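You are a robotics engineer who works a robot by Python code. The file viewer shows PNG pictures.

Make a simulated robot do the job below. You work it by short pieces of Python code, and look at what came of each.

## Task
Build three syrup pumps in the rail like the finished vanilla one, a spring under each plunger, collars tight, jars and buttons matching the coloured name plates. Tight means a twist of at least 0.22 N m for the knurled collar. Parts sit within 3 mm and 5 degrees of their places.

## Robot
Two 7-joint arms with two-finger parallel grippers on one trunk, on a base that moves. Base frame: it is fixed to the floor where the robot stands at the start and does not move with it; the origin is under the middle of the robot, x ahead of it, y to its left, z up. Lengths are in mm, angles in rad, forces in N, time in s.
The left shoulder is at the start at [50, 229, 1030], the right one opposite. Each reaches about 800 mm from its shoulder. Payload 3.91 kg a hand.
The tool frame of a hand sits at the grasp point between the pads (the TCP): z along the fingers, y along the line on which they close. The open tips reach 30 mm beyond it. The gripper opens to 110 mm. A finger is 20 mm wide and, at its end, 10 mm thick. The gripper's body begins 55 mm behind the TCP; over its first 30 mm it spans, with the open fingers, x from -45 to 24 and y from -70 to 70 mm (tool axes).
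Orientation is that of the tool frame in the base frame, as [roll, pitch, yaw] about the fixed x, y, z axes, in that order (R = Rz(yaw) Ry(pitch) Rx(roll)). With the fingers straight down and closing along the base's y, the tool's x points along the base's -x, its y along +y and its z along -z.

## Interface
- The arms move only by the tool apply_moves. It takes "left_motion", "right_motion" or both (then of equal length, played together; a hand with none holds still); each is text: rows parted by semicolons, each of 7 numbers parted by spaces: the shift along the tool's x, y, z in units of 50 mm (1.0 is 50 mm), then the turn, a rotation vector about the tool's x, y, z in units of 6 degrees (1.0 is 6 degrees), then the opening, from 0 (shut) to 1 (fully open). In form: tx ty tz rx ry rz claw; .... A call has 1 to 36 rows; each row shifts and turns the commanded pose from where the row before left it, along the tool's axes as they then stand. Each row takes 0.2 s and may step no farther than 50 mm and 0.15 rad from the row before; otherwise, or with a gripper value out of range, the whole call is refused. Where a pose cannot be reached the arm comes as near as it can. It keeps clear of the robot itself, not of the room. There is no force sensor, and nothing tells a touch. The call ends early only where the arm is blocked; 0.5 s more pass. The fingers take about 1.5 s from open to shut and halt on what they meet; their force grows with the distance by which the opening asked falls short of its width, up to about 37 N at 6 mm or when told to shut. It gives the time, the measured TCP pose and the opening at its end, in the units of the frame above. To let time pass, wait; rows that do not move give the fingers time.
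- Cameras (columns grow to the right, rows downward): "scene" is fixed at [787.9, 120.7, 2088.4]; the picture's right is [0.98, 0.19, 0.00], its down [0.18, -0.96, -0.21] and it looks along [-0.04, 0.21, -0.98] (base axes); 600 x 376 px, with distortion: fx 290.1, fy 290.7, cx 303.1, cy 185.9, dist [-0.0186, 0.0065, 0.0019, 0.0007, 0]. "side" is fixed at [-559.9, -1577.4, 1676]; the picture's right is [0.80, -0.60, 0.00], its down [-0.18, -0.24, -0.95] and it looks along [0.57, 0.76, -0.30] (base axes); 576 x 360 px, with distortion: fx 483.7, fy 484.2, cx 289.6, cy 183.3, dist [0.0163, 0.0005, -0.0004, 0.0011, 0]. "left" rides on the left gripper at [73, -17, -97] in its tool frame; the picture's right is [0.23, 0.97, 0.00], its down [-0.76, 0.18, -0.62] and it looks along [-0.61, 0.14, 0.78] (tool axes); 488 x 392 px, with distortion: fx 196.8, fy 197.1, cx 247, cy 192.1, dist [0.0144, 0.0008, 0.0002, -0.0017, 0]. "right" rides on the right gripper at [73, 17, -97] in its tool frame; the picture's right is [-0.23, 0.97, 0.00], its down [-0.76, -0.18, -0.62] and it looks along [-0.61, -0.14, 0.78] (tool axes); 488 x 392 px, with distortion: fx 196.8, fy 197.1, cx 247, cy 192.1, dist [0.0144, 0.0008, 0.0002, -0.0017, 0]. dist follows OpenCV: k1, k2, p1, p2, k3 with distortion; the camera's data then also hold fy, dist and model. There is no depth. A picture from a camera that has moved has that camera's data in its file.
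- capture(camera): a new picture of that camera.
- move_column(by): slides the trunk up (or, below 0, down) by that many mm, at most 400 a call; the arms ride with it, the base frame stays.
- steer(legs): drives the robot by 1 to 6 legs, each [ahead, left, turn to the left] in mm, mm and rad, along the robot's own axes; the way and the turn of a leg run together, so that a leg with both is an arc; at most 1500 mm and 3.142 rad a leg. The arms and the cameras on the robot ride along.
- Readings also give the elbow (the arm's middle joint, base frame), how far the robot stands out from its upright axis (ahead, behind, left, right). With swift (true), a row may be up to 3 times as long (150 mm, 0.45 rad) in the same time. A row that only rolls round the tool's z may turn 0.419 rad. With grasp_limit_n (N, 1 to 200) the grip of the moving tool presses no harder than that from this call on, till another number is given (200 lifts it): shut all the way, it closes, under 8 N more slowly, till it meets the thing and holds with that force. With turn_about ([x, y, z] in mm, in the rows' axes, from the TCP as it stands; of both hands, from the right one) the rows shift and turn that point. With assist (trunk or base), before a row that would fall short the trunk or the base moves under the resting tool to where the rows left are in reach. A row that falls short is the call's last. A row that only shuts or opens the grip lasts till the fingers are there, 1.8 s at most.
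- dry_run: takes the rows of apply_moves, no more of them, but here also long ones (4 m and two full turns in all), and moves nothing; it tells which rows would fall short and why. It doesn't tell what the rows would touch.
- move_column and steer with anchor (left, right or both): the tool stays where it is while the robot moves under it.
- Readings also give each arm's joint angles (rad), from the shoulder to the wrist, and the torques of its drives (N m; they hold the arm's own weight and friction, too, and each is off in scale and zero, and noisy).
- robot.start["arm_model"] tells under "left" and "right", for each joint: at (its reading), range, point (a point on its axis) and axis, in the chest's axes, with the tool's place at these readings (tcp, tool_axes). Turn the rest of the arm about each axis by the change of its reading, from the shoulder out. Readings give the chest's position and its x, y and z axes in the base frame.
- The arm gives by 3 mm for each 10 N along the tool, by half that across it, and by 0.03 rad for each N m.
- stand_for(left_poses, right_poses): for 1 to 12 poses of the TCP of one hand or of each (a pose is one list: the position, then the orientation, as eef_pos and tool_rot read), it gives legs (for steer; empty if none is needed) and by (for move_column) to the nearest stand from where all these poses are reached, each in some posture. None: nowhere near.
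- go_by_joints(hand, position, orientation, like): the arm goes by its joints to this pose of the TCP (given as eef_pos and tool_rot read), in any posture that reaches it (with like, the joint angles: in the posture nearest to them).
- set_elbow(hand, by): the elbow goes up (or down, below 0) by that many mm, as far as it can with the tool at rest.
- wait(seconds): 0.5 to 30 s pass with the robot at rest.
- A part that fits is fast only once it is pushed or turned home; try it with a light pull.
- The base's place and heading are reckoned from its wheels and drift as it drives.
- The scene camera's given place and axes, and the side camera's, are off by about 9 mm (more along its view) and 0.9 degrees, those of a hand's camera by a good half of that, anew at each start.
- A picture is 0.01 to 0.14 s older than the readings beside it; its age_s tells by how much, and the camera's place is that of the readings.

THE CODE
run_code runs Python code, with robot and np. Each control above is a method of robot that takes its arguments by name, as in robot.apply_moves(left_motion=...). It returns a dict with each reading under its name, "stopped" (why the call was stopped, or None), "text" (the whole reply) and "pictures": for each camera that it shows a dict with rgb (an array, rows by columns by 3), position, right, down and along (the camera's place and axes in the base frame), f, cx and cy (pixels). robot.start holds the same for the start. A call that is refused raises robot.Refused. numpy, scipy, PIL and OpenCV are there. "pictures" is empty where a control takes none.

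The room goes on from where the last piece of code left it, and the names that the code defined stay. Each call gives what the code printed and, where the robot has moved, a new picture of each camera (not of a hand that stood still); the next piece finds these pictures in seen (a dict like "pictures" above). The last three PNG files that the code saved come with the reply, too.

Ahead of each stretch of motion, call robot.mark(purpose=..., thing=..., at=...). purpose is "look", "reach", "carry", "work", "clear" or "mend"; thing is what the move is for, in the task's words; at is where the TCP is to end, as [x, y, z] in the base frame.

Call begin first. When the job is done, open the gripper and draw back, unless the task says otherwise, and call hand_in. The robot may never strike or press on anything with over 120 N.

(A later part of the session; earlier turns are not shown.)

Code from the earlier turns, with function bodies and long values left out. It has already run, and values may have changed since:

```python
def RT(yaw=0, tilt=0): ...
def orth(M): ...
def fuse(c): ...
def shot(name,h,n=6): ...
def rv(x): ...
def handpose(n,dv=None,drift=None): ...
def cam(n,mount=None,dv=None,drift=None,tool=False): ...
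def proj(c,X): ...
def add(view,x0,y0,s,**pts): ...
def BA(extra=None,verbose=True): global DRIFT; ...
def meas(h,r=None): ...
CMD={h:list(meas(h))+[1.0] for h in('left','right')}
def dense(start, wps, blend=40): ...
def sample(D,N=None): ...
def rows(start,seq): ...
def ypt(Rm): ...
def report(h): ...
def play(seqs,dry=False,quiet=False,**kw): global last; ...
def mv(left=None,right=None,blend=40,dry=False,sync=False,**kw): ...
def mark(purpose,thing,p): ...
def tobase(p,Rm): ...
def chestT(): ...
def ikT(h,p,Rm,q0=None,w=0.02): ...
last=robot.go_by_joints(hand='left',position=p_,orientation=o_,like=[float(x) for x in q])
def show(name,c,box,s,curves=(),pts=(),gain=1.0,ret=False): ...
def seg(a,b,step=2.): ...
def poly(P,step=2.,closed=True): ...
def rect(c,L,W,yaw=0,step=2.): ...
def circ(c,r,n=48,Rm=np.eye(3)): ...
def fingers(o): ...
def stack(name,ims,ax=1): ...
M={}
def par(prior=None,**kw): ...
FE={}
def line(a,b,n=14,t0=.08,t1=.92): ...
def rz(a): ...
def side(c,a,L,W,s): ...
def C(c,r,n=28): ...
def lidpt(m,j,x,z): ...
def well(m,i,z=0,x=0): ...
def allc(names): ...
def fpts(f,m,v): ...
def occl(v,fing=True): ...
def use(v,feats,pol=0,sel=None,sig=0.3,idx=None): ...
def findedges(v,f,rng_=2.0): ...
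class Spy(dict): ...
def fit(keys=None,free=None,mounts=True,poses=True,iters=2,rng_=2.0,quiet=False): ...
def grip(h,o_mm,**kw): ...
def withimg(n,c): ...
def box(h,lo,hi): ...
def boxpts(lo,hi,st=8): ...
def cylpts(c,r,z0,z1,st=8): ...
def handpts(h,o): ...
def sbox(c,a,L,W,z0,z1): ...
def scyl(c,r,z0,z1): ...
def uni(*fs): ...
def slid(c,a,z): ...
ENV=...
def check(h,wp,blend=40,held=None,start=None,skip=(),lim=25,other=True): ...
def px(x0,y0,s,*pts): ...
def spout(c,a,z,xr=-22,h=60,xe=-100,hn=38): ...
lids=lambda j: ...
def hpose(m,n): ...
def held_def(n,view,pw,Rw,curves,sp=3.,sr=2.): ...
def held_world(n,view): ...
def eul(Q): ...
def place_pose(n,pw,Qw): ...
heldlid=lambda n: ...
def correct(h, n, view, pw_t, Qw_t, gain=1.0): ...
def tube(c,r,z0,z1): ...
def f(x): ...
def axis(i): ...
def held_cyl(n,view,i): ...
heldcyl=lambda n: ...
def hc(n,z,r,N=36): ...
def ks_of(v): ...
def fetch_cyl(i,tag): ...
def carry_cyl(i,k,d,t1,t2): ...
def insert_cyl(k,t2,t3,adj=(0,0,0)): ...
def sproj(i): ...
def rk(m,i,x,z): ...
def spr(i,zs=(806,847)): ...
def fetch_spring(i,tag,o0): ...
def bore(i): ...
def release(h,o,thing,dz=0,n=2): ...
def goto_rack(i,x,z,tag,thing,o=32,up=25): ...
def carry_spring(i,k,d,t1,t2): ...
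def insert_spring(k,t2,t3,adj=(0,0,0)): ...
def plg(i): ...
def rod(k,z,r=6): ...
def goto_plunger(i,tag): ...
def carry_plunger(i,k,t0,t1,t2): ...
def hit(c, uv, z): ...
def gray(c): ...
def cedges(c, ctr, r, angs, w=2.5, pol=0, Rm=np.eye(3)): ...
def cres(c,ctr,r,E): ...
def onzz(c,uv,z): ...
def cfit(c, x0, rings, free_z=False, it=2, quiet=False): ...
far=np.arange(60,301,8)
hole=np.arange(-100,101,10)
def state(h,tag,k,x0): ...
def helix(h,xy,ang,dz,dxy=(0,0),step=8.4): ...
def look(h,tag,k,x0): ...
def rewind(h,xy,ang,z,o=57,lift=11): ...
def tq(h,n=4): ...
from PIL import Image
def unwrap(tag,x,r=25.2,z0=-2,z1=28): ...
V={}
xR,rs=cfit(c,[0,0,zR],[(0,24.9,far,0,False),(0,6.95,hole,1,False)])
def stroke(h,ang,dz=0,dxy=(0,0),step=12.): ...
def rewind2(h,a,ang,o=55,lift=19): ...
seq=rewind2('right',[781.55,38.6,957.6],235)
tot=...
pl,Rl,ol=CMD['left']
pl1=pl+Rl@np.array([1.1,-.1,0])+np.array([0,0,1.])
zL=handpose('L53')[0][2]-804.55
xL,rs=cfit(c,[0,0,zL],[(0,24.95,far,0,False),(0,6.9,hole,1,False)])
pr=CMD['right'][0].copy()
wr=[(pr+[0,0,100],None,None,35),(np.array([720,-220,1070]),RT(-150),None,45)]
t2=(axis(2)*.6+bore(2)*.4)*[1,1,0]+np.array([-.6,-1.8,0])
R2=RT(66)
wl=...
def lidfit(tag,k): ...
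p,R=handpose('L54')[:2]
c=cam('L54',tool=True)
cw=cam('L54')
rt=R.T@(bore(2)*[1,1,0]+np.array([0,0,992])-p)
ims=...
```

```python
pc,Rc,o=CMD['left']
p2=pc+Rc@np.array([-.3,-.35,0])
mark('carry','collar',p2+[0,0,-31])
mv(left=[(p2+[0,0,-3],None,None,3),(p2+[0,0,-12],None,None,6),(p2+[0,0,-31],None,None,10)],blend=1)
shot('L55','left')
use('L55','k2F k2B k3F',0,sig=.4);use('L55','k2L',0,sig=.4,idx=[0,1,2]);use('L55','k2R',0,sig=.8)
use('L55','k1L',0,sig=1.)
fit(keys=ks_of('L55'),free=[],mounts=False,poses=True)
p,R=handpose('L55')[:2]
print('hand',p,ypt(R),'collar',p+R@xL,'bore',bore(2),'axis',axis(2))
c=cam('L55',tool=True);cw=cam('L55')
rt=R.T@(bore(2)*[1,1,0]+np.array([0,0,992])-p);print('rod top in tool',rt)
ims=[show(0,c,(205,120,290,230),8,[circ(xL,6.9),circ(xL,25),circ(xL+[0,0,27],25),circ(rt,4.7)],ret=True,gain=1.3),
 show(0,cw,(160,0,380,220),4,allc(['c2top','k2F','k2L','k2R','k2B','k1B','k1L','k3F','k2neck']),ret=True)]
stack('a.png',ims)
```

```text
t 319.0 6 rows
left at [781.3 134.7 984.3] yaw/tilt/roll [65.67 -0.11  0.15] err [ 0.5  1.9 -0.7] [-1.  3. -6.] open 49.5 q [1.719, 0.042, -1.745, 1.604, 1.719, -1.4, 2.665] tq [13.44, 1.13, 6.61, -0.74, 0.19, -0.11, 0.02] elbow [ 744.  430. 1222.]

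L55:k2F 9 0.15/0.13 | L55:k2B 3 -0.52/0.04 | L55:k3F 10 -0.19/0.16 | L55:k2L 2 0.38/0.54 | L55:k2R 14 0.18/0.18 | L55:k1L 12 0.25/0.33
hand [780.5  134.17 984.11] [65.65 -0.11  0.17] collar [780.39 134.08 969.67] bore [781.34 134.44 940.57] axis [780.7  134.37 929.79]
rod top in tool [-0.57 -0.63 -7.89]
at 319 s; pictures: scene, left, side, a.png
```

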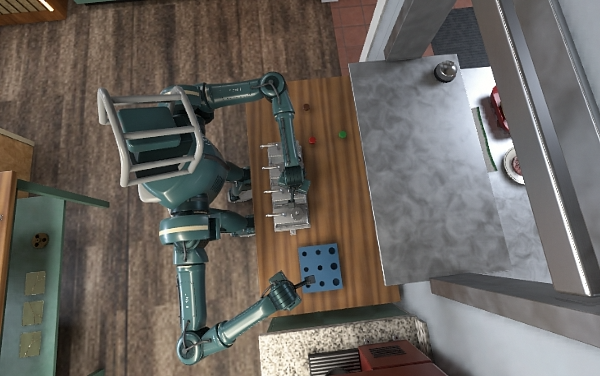

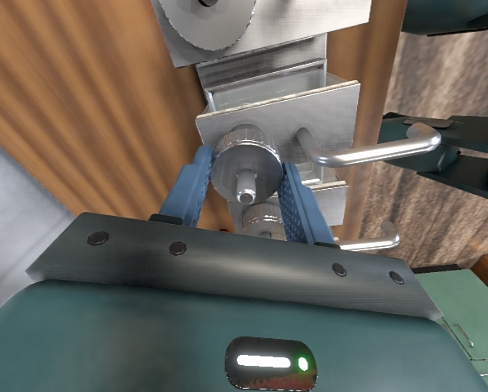

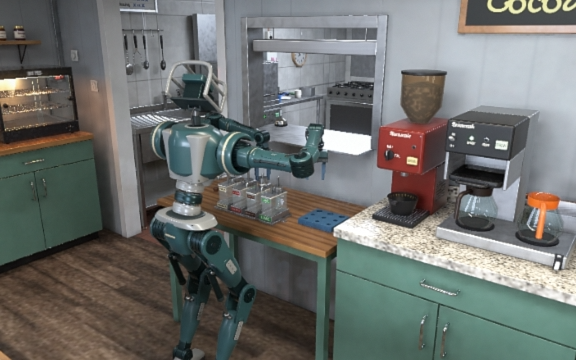

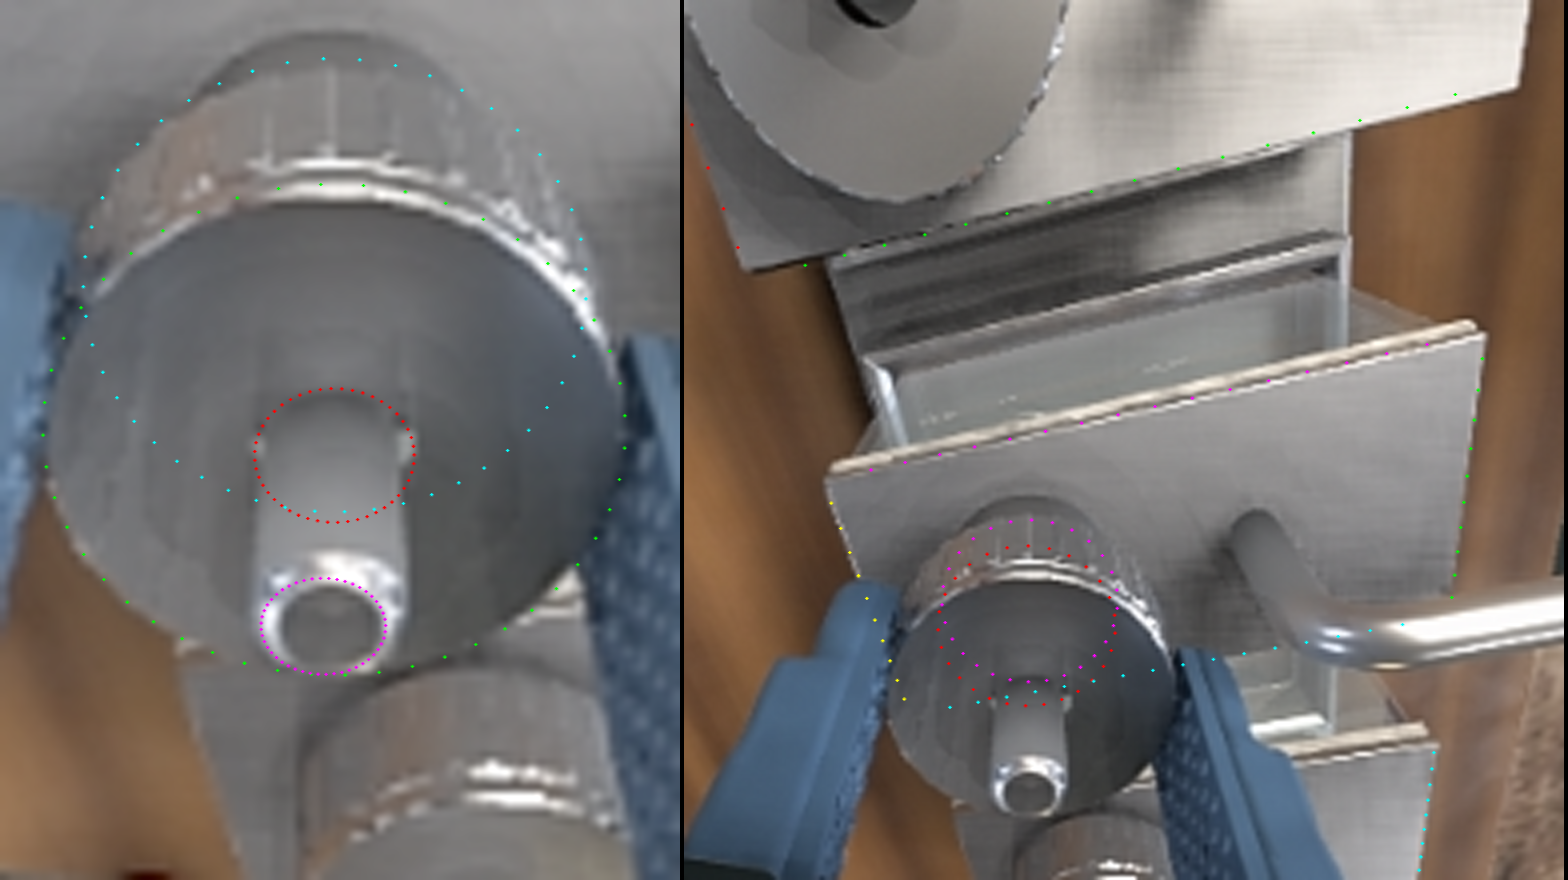

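```python
p3=CMD['left'][0]+np.array([-.1,.1,-21.5])
mark('carry','collar',p3)
mv(left=[(p3+[0,0,12],None,None,6),(p3,None,None,4)],blend=1)
look('left','L56',2,xL)
```

```text
t 320.7 7 rows
left at [780.8 135.4 963.4] yaw/tilt/roll [65.67 -0.11  0.15] err [ 0.1  2.5 -0.1] [-1.  3. -6.] open 49.5 q [1.693, 0.035, -1.785, 1.599, 1.693, -1.358, 2.667] tq [11.45, 0.16, 5.49, -0.37, -0.04, 0.09, 0.05] elbow [ 748.  430. 1214.]
L56 hand [780.6 134.6 963.8] cmd [780.7 132.8 963.5] collar in hand [ 0.11 -0.24 14.44] top z 949.3 tq [11.45  0.16  5.49 -0.37 -0.04  0.09  0.05]
at 321 s; pictures: scene, left, side, a.png
```

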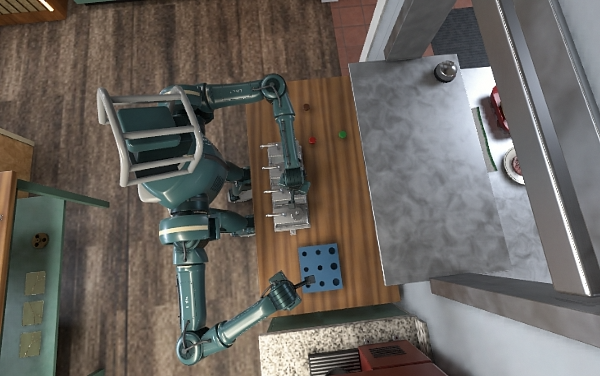

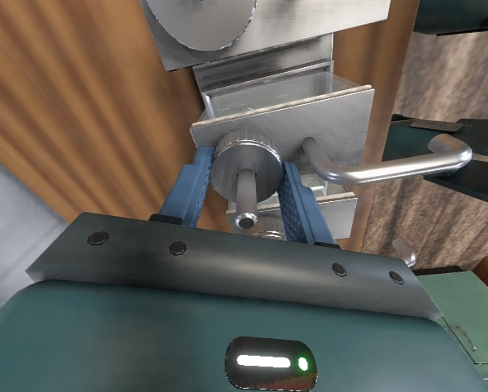

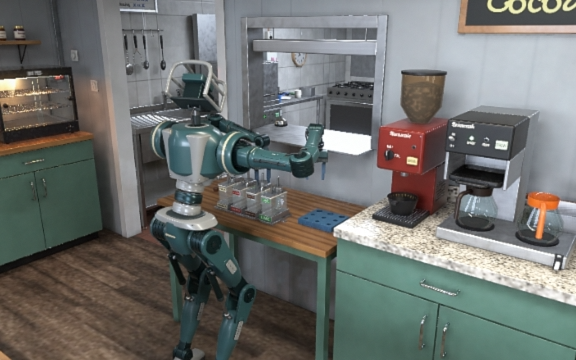

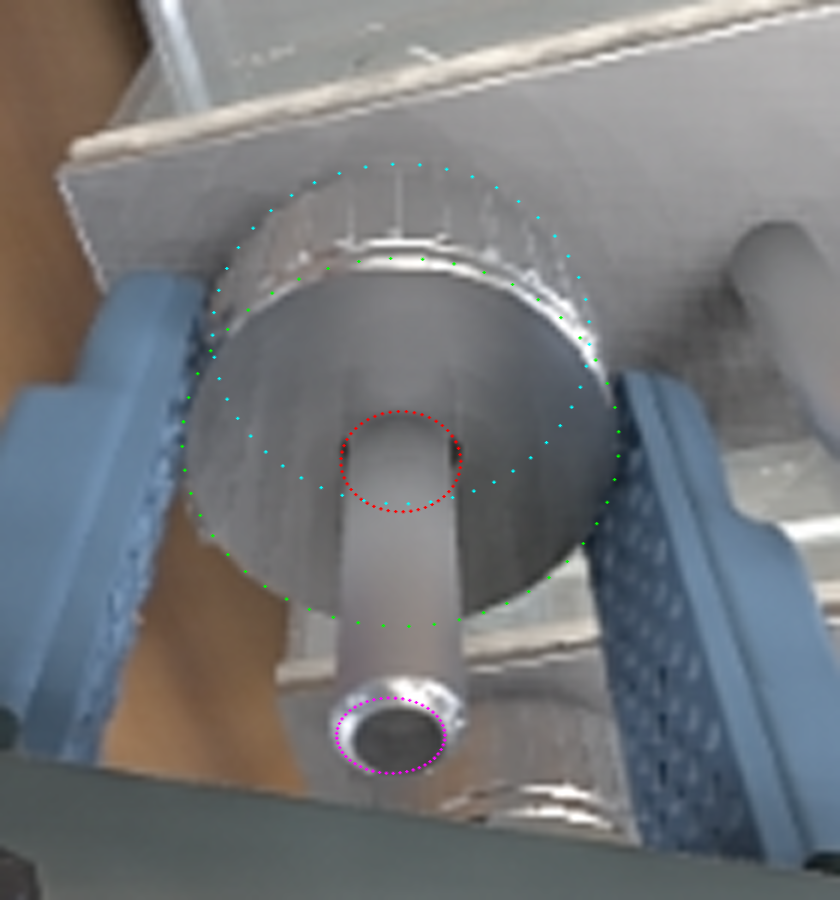

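```python
seq=stroke('left',303,dz=.7)
mark('work','collar',seq[-1][0])
play({'left':seq})
look('left','L57',2,xL)
```

```text
t 326.5 26 rows
left at [781.6 134.5 962.4] yaw/tilt/roll [122.73  -0.     0.09] err [ 0.9  1.7 -0.4] [-1.  1. -5.] open 49.5 q [1.6, 0.051, -1.686, 1.6, 1.599, -1.456, -2.611] tq [12.52, 0.34, 6.61, 0.23, 0.07, -0.04, -0.04] elbow [ 749.  432. 1181.]
L57 hand [781.5 134.6 961.8] cmd [780.7 132.8 962.8] collar in hand [ 0.07 -0.13 14.44] top z 947.3 tq [12.52  0.34  6.61  0.23  0.07 -0.04 -0.04]
at 327 s; pictures: scene, left, side, a.png
```

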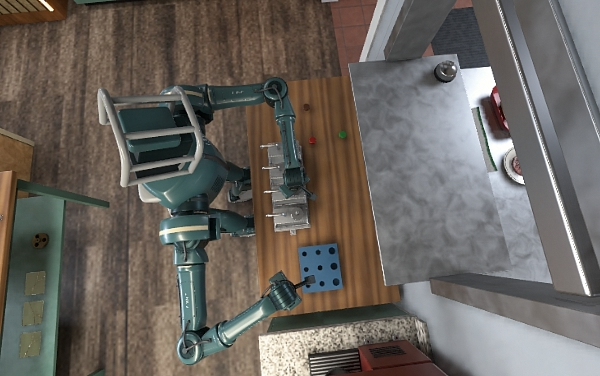

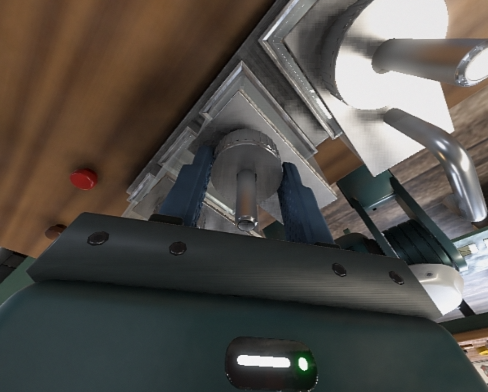

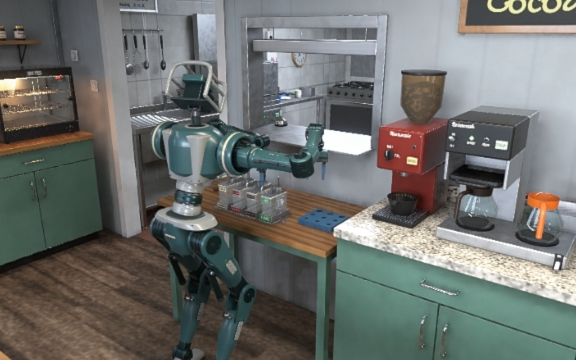

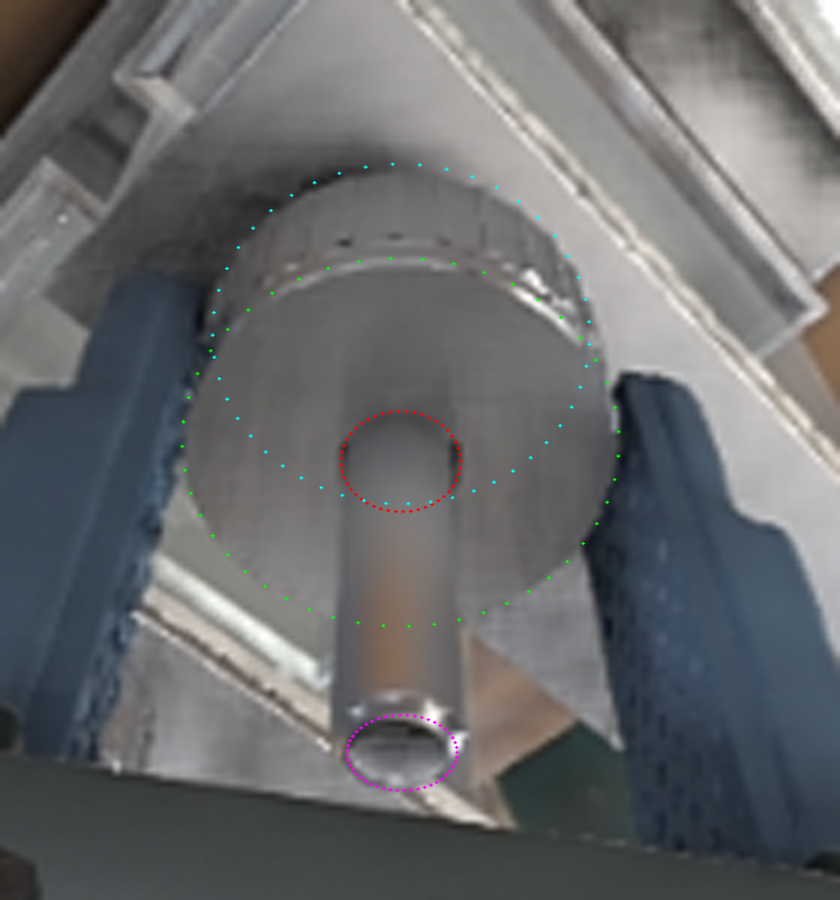

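```python
for i,z in enumerate((962.0,960.4)):
    seq=rewind2('left',[780.3,132.7,z],297)
    mark('work','collar',seq[-1][0])
    play({'left':seq},grasp_limit_n=14)
    c=state('left','L%d'%(58+2*i),2,xL)
    play({'left':stroke('left',297,dz=1.5)})
    c=state('left','L%d'%(59+2*i),2,xL)
    if abs(last['left_joint torques'][6]-.05)>.2: print('twist');break
Image.fromarray(np.vstack([unwrap(t,xL) for t in('L58','L59','L60','L61') if t in V])).save('a.png')
```

```text
t 331.7 17 rows
left at [780.7 134.7 959.5] yaw/tilt/roll [59.94  0.23  0.21] err [ 0.4  2.  -2.5] [ 5.  1. -1.] open 48.6 q [1.745, 0.016, -1.854, 1.597, 1.749, -1.293, 2.56] tq [13.64, 1.05, 6.92, -0.8, 0.08, -0.08, 0.03] elbow [ 745.  424. 1231.]
L58 hand [780.8 134.4 961. ] cmd [780.3 132.7 962. ] collar in hand [-1.72  0.07 14.44] top z 946.5 tq [13.64  1.05  6.92 -0.8   0.08 -0.08  0.03]
t 337.7 26 rows
left at [780.8 133.7 958.2] yaw/tilt/roll [122.96  -0.06  -0.03] err [ 0.5  1.  -2.3] [-1. -1. -1.] open 48.1 q [1.606, 0.045, -1.71, 1.6, 1.602, -1.431, -2.606] tq [13.91, 0.42, 7.25, 0.1, 0.07, -0.05, 0.07] elbow [ 749.  432. 1186.]
L59 hand [780.6 133.2 958.9] cmd [780.3 132.7 960.5] collar in hand [-1.83  0.22 14.44] top z 944.5 tq [13.91  0.42  7.25  0.1   0.07 -0.05  0.07]
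t 343.4 17 rows
left at [779.3 135.2 960.8] yaw/tilt/roll [59.82  0.23  0.09] err [-1.   2.5  0.4] [ 4. -1. -3.] open 48.2 q [1.824, -0.01, -1.936, 1.599, 1.833, -1.21, 2.541] tq [12.0, 0.98, 5.21, -0.82, 0.02, 0.04, 0.09] elbow [ 741.  413. 1252.]
L60 hand [779.8 133.9 961. ] cmd [780.3 132.7 960.4] collar in hand [ 0.15 -0.31 14.44] top z 946.5 tq [12.    0.98  5.21 -0.82  0.02  0.04  0.09]
t 349.1 26 rows
left at [779.8 134.7 957.2] yaw/tilt/roll [122.73  -0.    -0.03] err [-0.5  2.  -1.7] [ 0. -0. -5.] open 47.6 q [1.63, 0.04, -1.742, 1.6, 1.625, -1.401, -2.608] tq [12.04, 0.59, 6.66, 0.41, 0.08, -0.01, -0.04] elbow [ 749.  427. 1199.]
L61 hand [780.4 134.2 957.6] cmd [780.3 132.7 958.9] collar in hand [-0.79  0.09 14.44] top z 943.2 tq [12.04  0.59  6.66  0.41  0.08 -0.01 -0.04]
at 349 s; pictures: scene, left, side, a.png
```

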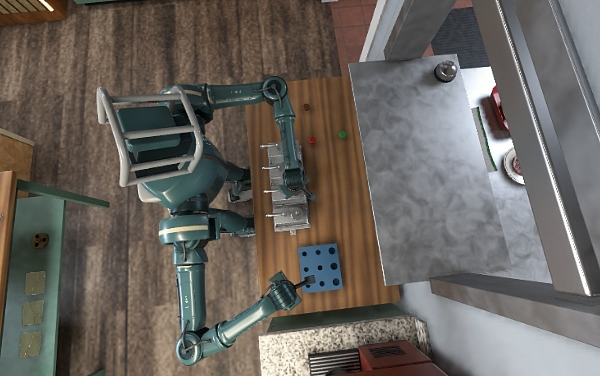

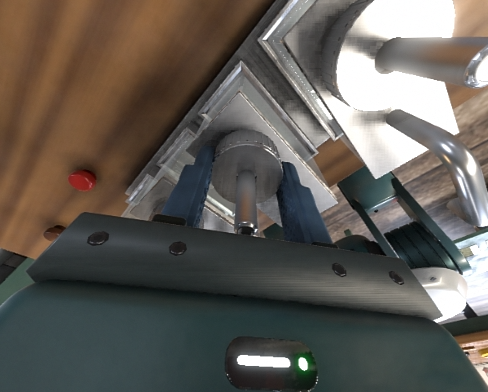

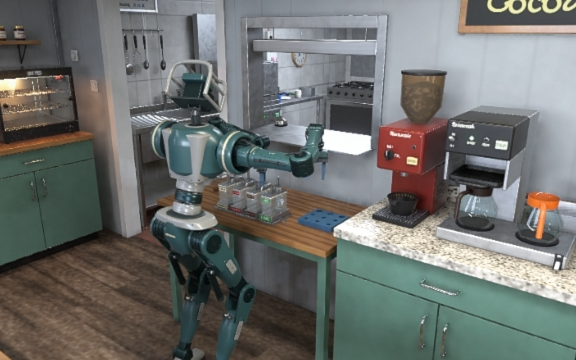

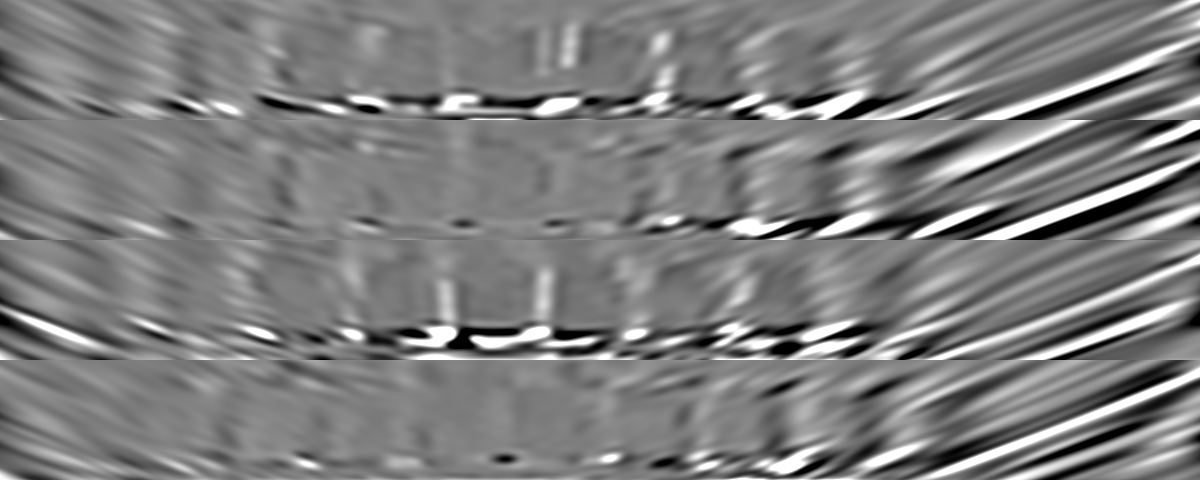

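```python
seq=rewind2('left',[780.3,132.7,958.9],270)
mark('work','collar',seq[-1][0])
play({'left':seq},grasp_limit_n=20)
c=state('left','L62',2,xL)
tot=0
for ang in (70,60,36,30,30,30):
    play({'left':stroke('left',ang,dz=.7 if tot==0 else 0,step=10)});tot+=ang
    t7=last['left_joint torques'][6]-.05
    print(tot,'twist',round(t7,2))
    if abs(t7)>.2: break
c=state('left','L63',2,xL)
Image.fromarray(np.vstack([unwrap(t,xL) for t in('L62','L63')])).save('a.png')
```

```text
t 353.3 16 rows
left at [780.2 134.  957.6] yaw/tilt/roll [32.89 -0.06  0.38] err [-0.1  1.3 -1.3] [ 5.  4. -2.] open 49.7 q [1.848, -0.026, -1.972, 1.595, 1.866, -1.176, 2.061] tq [12.56, 1.53, 5.51, -1.26, 0.12, -0.05, 0.02] elbow [ 738.  409. 1258.]
L62 hand [780.  133.4 957.4] cmd [780.3 132.7 958.9] collar in hand [-1.41  0.32 14.44] top z 942.9 tq [12.56  1.53  5.51 -1.26  0.12 -0.05  0.02]
t 355.3 8 rows
left at [780.1 134.1 957.4] yaw/tilt/roll [-37.25   0.17   0.09] err [-0.2  1.4 -0.8] [-1. -3. -4.] open 49.7 q [1.772, 0.007, -1.888, 1.604, 1.768, -1.253, 0.866] tq [12.47, 1.58, 6.36, -0.51, -0.04, 0.01, 0.01] elbow [ 743.  421. 1235.]
70 twist -0.04
t 356.8 6 rows
left at [780.7 133.4 956.4] yaw/tilt/roll [-97.24  -0.06   0.03] err [ 0.4  0.7 -1.8] [ 1. -1. -4.] open 49.7 q [1.724, 0.019, -1.836, 1.599, 1.719, -1.309, -0.175] tq [12.18, 1.37, 6.55, -0.38, 0.08, -0.14, -0.01] elbow [ 745.  421. 1221.]
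130 twist -0.06
t 358.6 4 rows
left at [779.2 133.7 956.4] yaw/tilt/roll [-133.1    -0.11    0.32] err [-1.1  1.  -1.8] [-2. -5. -2.] open 49.7 q [1.707, 0.026, -1.819, 1.606, 1.698, -1.323, -0.794] tq [14.1, 1.24, 7.41, -0.79, 0.21, -0.15, 0.0] elbow [ 747.  426. 1218.]
166 twist -0.05
t 359.8 3 rows
left at [779.5 133.5 956.4] yaw/tilt/roll [-162.67    0.11    0.15] err [-0.8  0.8 -1.8] [-3.  1.  6.] open 49.7 q [1.691, 0.03, -1.801, 1.6, 1.688, -1.34, -1.312] tq [13.79, 0.07, 7.47, -0.33, -0.15, -0.21, -0.34] elbow [ 746.  428. 1214.]
196 twist -0.39
L63 hand [779.5 133.6 956.9] cmd [780.3 132.7 958.2] collar in hand [-1.8   0.27 14.44] top z 942.5 tq [13.79  0.07  7.47 -0.33 -0.15 -0.21 -0.34]
at 360 s; pictures: scene, left, side, a.png
```

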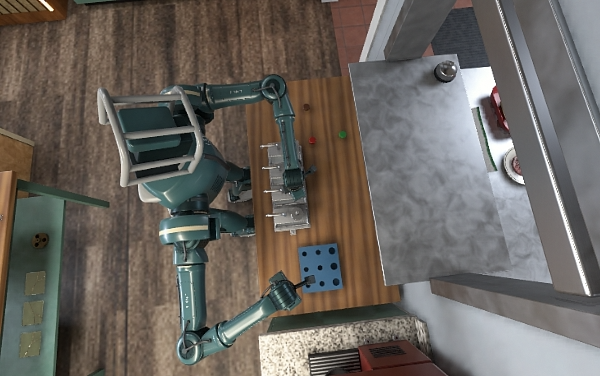

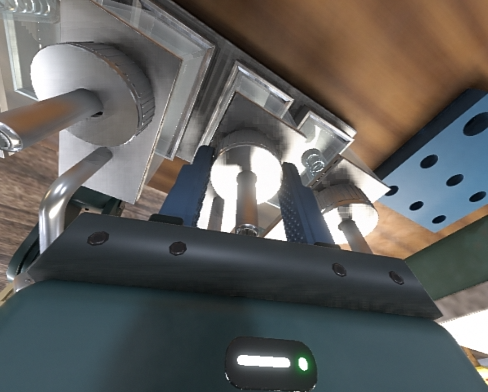

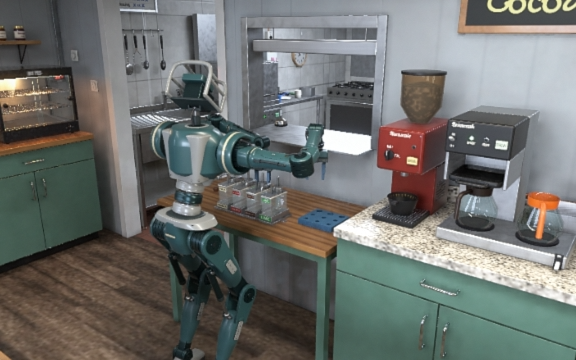

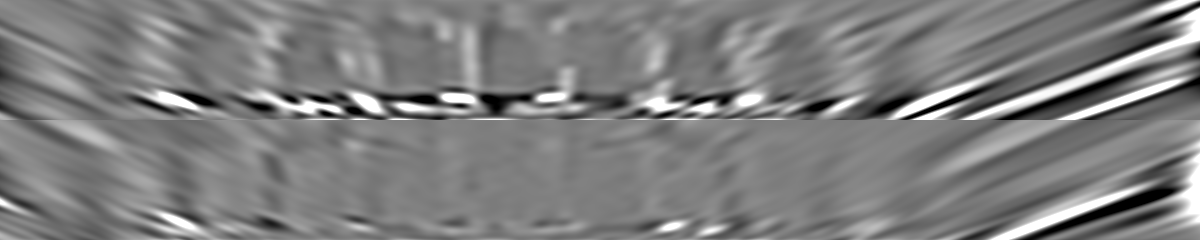

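```python
seq=helix('left',(0,0),5,0.8,step=2.6)
mark('work','collar',seq[-1][0])
play({'left':seq})
print('twist',round(last['left_joint torques'][6]-.05,2))
shot('L64','left')
show('a.png',cam('L64'),(0,0,488,280),3,allc(['k2F','k2L','k2R','k2B','k3L','k3R','k3B','k1B','k1L'])+[circ(axis(k)*[1,1,0]+np.array([0,0,944]),25) for k in(1,2,3)])
```

```text
t 360.4 2 rows
left at [781.5 133.3 957. ] yaw/tilt/roll [-167.6     0.11   -0.09] err [ 1.2  0.6 -0.4] [1. 2. 7.] open 49.7 q [1.684, 0.03, -1.796, 1.599, 1.682, -1.346, -1.398] tq [13.08, 0.27, 7.11, -0.58, -0.13, -0.1, -0.29] elbow [ 748.  427. 1211.]
twist -0.34
at 360 s; pictures: scene, left, side, a.png
```

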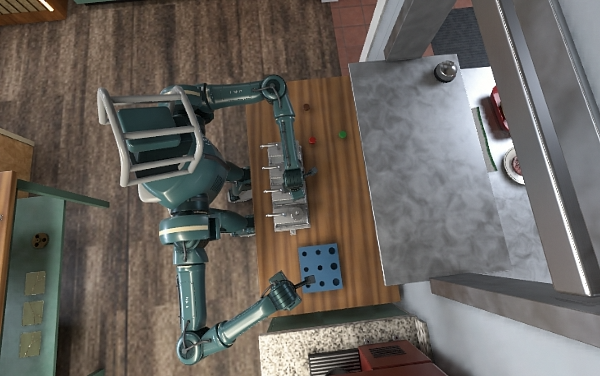

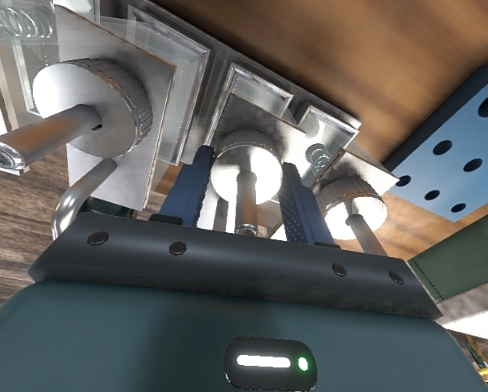

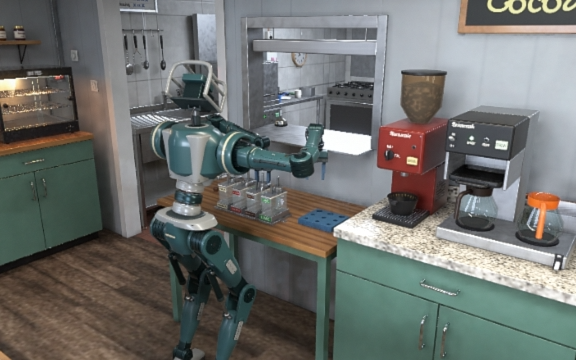

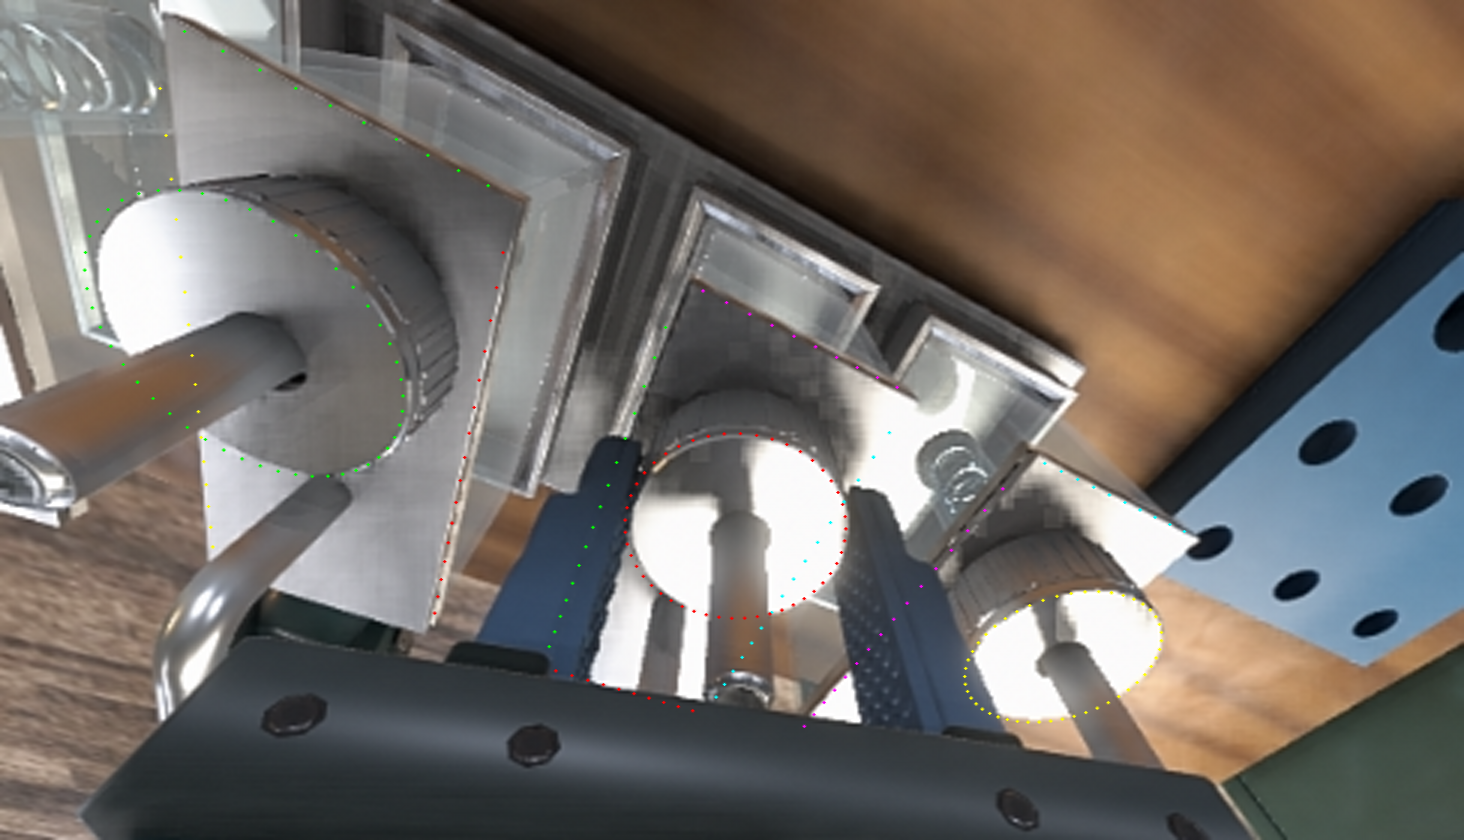

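```python
seq=helix('left',(0,0),10,0.2,step=3.4)
mark('work','collar',seq[-1][0])
play({'left':seq})
print('twist',round(last['left_joint torques'][6]-.05,2))
shot('L65','left')
Image.fromarray(np.vstack([unwrap(t,np.array([-.3,.2,12.6])) for t in('L62','L63','L64','L65')])).save('a.png')
```

```text
t 362.1 3 rows
left at [781.  133.4 957.1] yaw/tilt/roll [-178.14   -0.      0.09] err [ 0.7  0.7 -0.1] [-2. -0. -2.] open 48.1 q [1.674, 0.035, -1.785, 1.602, 1.67, -1.356, -1.581] tq [11.6, 1.45, 5.24, 0.01, -0.18, -0.36, -0.03] elbow [ 750.  429. 1209.]
twist -0.08
at 362 s; pictures: scene, left, side, a.png
```

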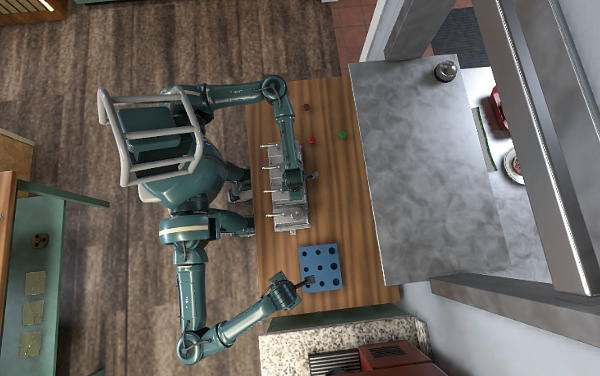

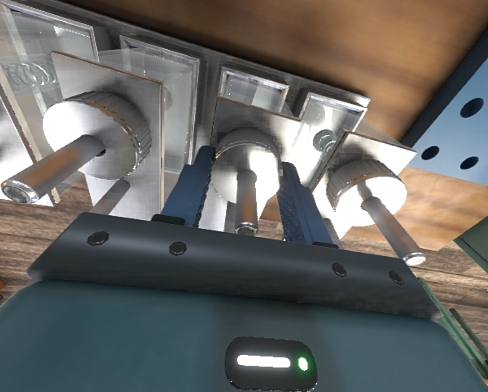

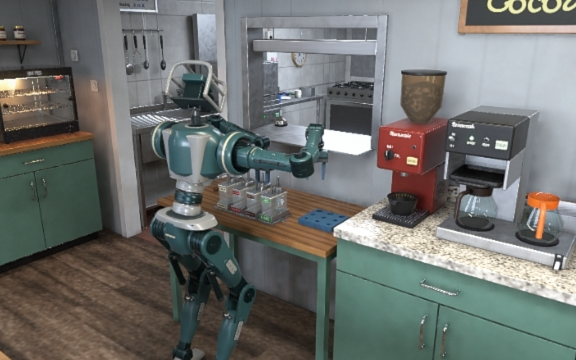

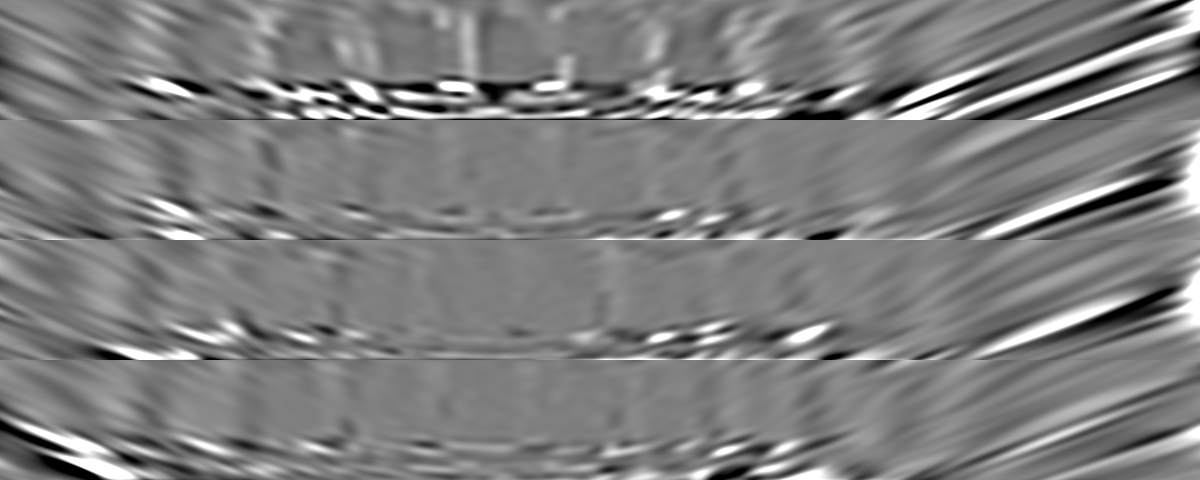

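```python
seq=helix('left',(0,0),9,0.,step=3.1)
mark('work','collar',seq[-1][0])
play({'left':seq},grasp_limit_n=23)
print('twist',round(last['left_joint torques'][6]-.05,2))
shot('L66','left')
Image.fromarray(np.vstack([unwrap(t,np.array([-.3,.2,12.6])) for t in('L65','L66')])).save('a.png')
```

```text
t 363.1 3 rows
left at [781.5 133.  956.8] yaw/tilt/roll [173.96  -0.06   0.03] err [ 1.2  0.3 -0.4] [-1. -1. 17.] open 47.4 q [1.679, 0.03, -1.794, 1.599, 1.674, -1.349, -1.719] tq [12.0, 0.27, 5.41, 1.18, 0.21, -0.36, -0.6] elbow [ 744.  426. 1210.]
twist -0.65
at 363 s; pictures: scene, left, side, a.png
```

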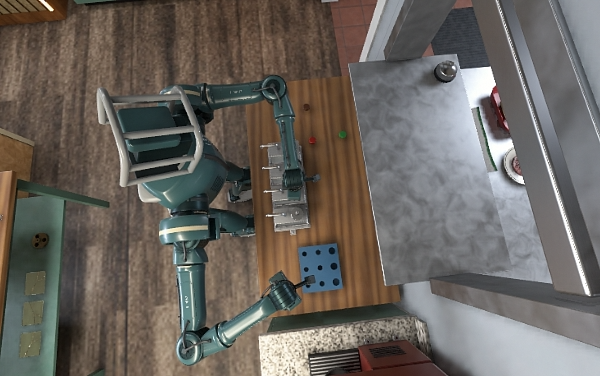

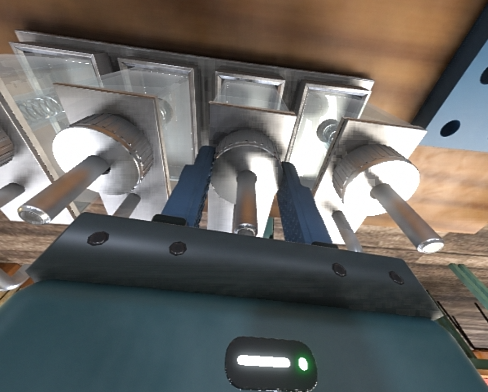

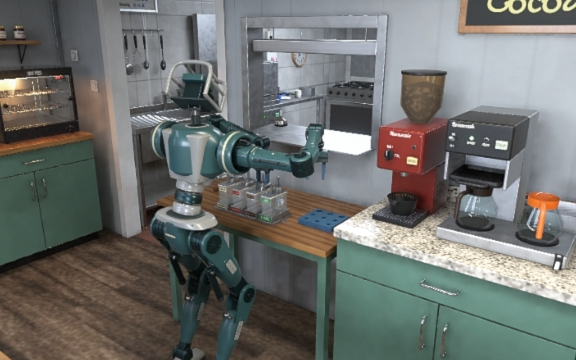

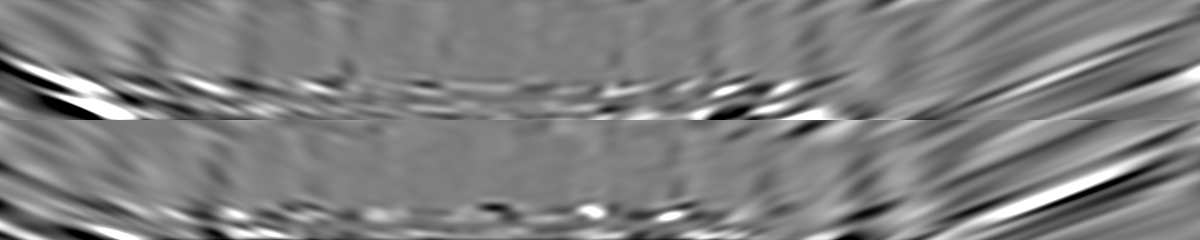

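```python
print(list(V.keys()),M['BR'],M['BZ'])
vb=FE['vbtn'](M).mean(0);print(vb)
def vcurves(): return [circ(vb,16.5),circ(vb-[0,0,12],16.5),circ(vb-[0,0,23.5],10),circ(vb-[0,0,12],10)]
ims=[show(0,cam('L48'),(388,170,488,290),8,vcurves(),ret=True),show(0,cam('L51'),(0,160,100,280),8,vcurves(),ret=True)]
stack('a.png',ims)
```

```text
['L44', 'S', 'D', 'L45', 'L46', 'L47', 'L48', 'L49', 'L50', 'L50b', 'L51', 'R51', 'R52', 'L52', 'R53', 'R54', 'R55', 'R56', 'R57', 'R58', 'R59', 'R60', 'R61', 'R62', 'L53', 'R63', 'L54', 'L55', 'L56', 'L57', 'L58', 'L59', 'L60', 'L61', 'L62', 'L63', 'L64', 'L65', 'L66'] 16.183485668990645 801.230295993841
[ 779.51  326.3  1004.53]
at 363 s; pictures: a.png
```

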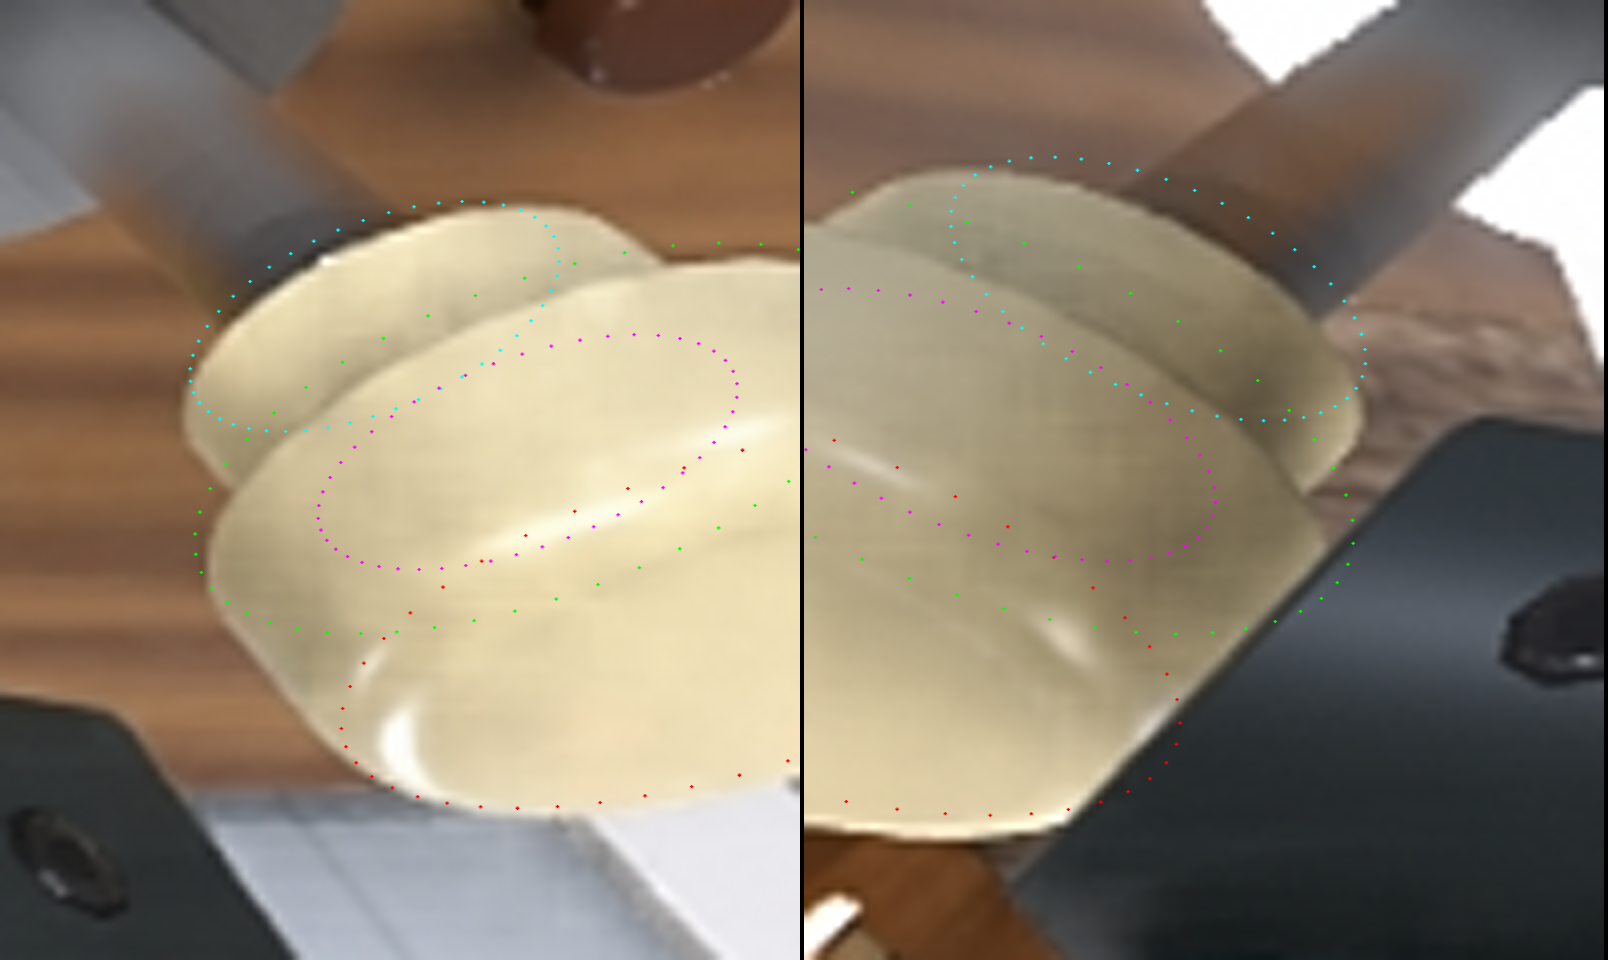

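```python
ENV['co2']=scyl(axis(2),25,916,944)
bR=np.array([M['red_u'],M['red_v'],801.2]);bB=np.array([M['brown_u'],M['brown_v'],801.2]);bG=np.array([M['green_u'],M['green_v'],801.2])
BG=15.5
pl=CMD['left'][0].copy()
st=[pl.copy(),CMD['left'][1].copy(),58/110]
for yaw in(-180,-160):
    print(yaw)
    wl=[(pl+[0,0,88],None,58,35),(np.array([880,290,1050]),RT(yaw),50,48),(bR+[-.5,-1.8,150],None,None,48),(bR+[-.5,-1.8,BG],None,None,26)]
    check('left',wl,blend=25,skip=('table',),start=st)
    print(ikT('left',bR+[0,0,BG],RT(yaw),np.array([1.2,.6,-1.6,1.5,1.3,-1.3,-2.3])))
```

```text
-180
   ('fing', 'co2') 2.4 [780. 133. 958.]
   ('fing', 'red') 6.5 [887. 393. 826.]
   ('fing', 'l2') 7.9 [780. 133. 958.]
   ('fing', 'c2') 9.4 [780. 133. 958.]
   ('fing', 'j2') 17.0 [780. 133. 958.]
   ('body', 'r2') 21.0 [780. 133. 958.]
   ('fing', 'r2') 21.2 [780. 133. 958.]
   ('fing', 'co1') 22.1 [780. 133. 958.]
   ('fing', 'co3') 25.0 [780. 133. 958.]
(array([ 1.22,  0.62, -1.59,  1.45,  1.3 , -1.31, -2.29]), np.float64(0.0006806768967248815), np.float64(0.000254294708217728), array([ 683.7 ,  599.55, 1088.28]))
-160
   ('fing', 'co2') 2.4 [780. 133. 958.]
   ('fing', 'red') 6.6 [887. 393. 826.]
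   ('fing', 'l2') 7.9 [780. 133. 958.]
   ('fing', 'c2') 9.4 [780. 133. 958.]
   ('fing', 'j2') 17.0 [780. 133. 958.]
   ('body', 'r2') 21.0 [780. 133. 958.]
   ('fing', 'r2') 21.2 [780. 133. 958.]
   ('fing', 'co1') 22.1 [780. 133. 958.]
   ('fing', 'co3') 25.0 [780. 133. 958.]
(array([ 1.2 ,  0.62, -1.57,  1.45,  1.29, -1.33, -1.94]), np.float64(0.004293194923355914), np.float64(0.0026745836767669085), array([ 682.19,  599.57, 1084.42]))
at 363 s; pictures: none, as the robot has not moved
```

```python
release('left',58,'collar')
wl=[(pl+[0,0,88],None,58,35),(np.array([885,290,1050]),RT(-175),50,48),(bR+[-.8,-1.8,150],None,None,48),(bR+[-.8,-1.8,BG],None,None,26)]
mark('reach','red button',bR+[0,0,BG])
mv(left=wl,blend=25)
def bfit(tag,x0=None,quiet=False):
    c=cam(tag,tool=True);p,R=handpose(tag)[:2]
    z=p[2]-801.2 if x0 is None else x0[2]
    x,rs=cfit(c,[0,0,z] if x0 is None else x0,[(1.5,16.8,np.arange(100,261,8),0,True)],it=3,quiet=quiet)
    return x,rs[0],c
shot('L67','left')
xB,rB,c=bfit('L67')
show('a.png',c,(205,125,295,225),9,[circ(xB+[0,0,1.5],rB),circ(xB+[0,0,10],rB),circ(xB+[0,0,23.5],11)])
```

```text
t 367.6 16 rows
left at [887.3 394.1 814.9] yaw/tilt/roll [-175.44    0.23    0.03] err [ 0.2  1.3 -1.8] [-1.  4. -8.] open 50.1 q [1.407, 0.59, -1.899, 1.445, 1.482, -1.141, -2.183] tq [13.58, 0.15, 5.82, 0.49, -0.02, 0.02, 0.08] elbow [ 704.  591. 1132.]
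ctr [ 1.37  0.24 13.25] r [16.33] n [15] rms 0.55
at 368 s; pictures: scene, left, side, a.png
```

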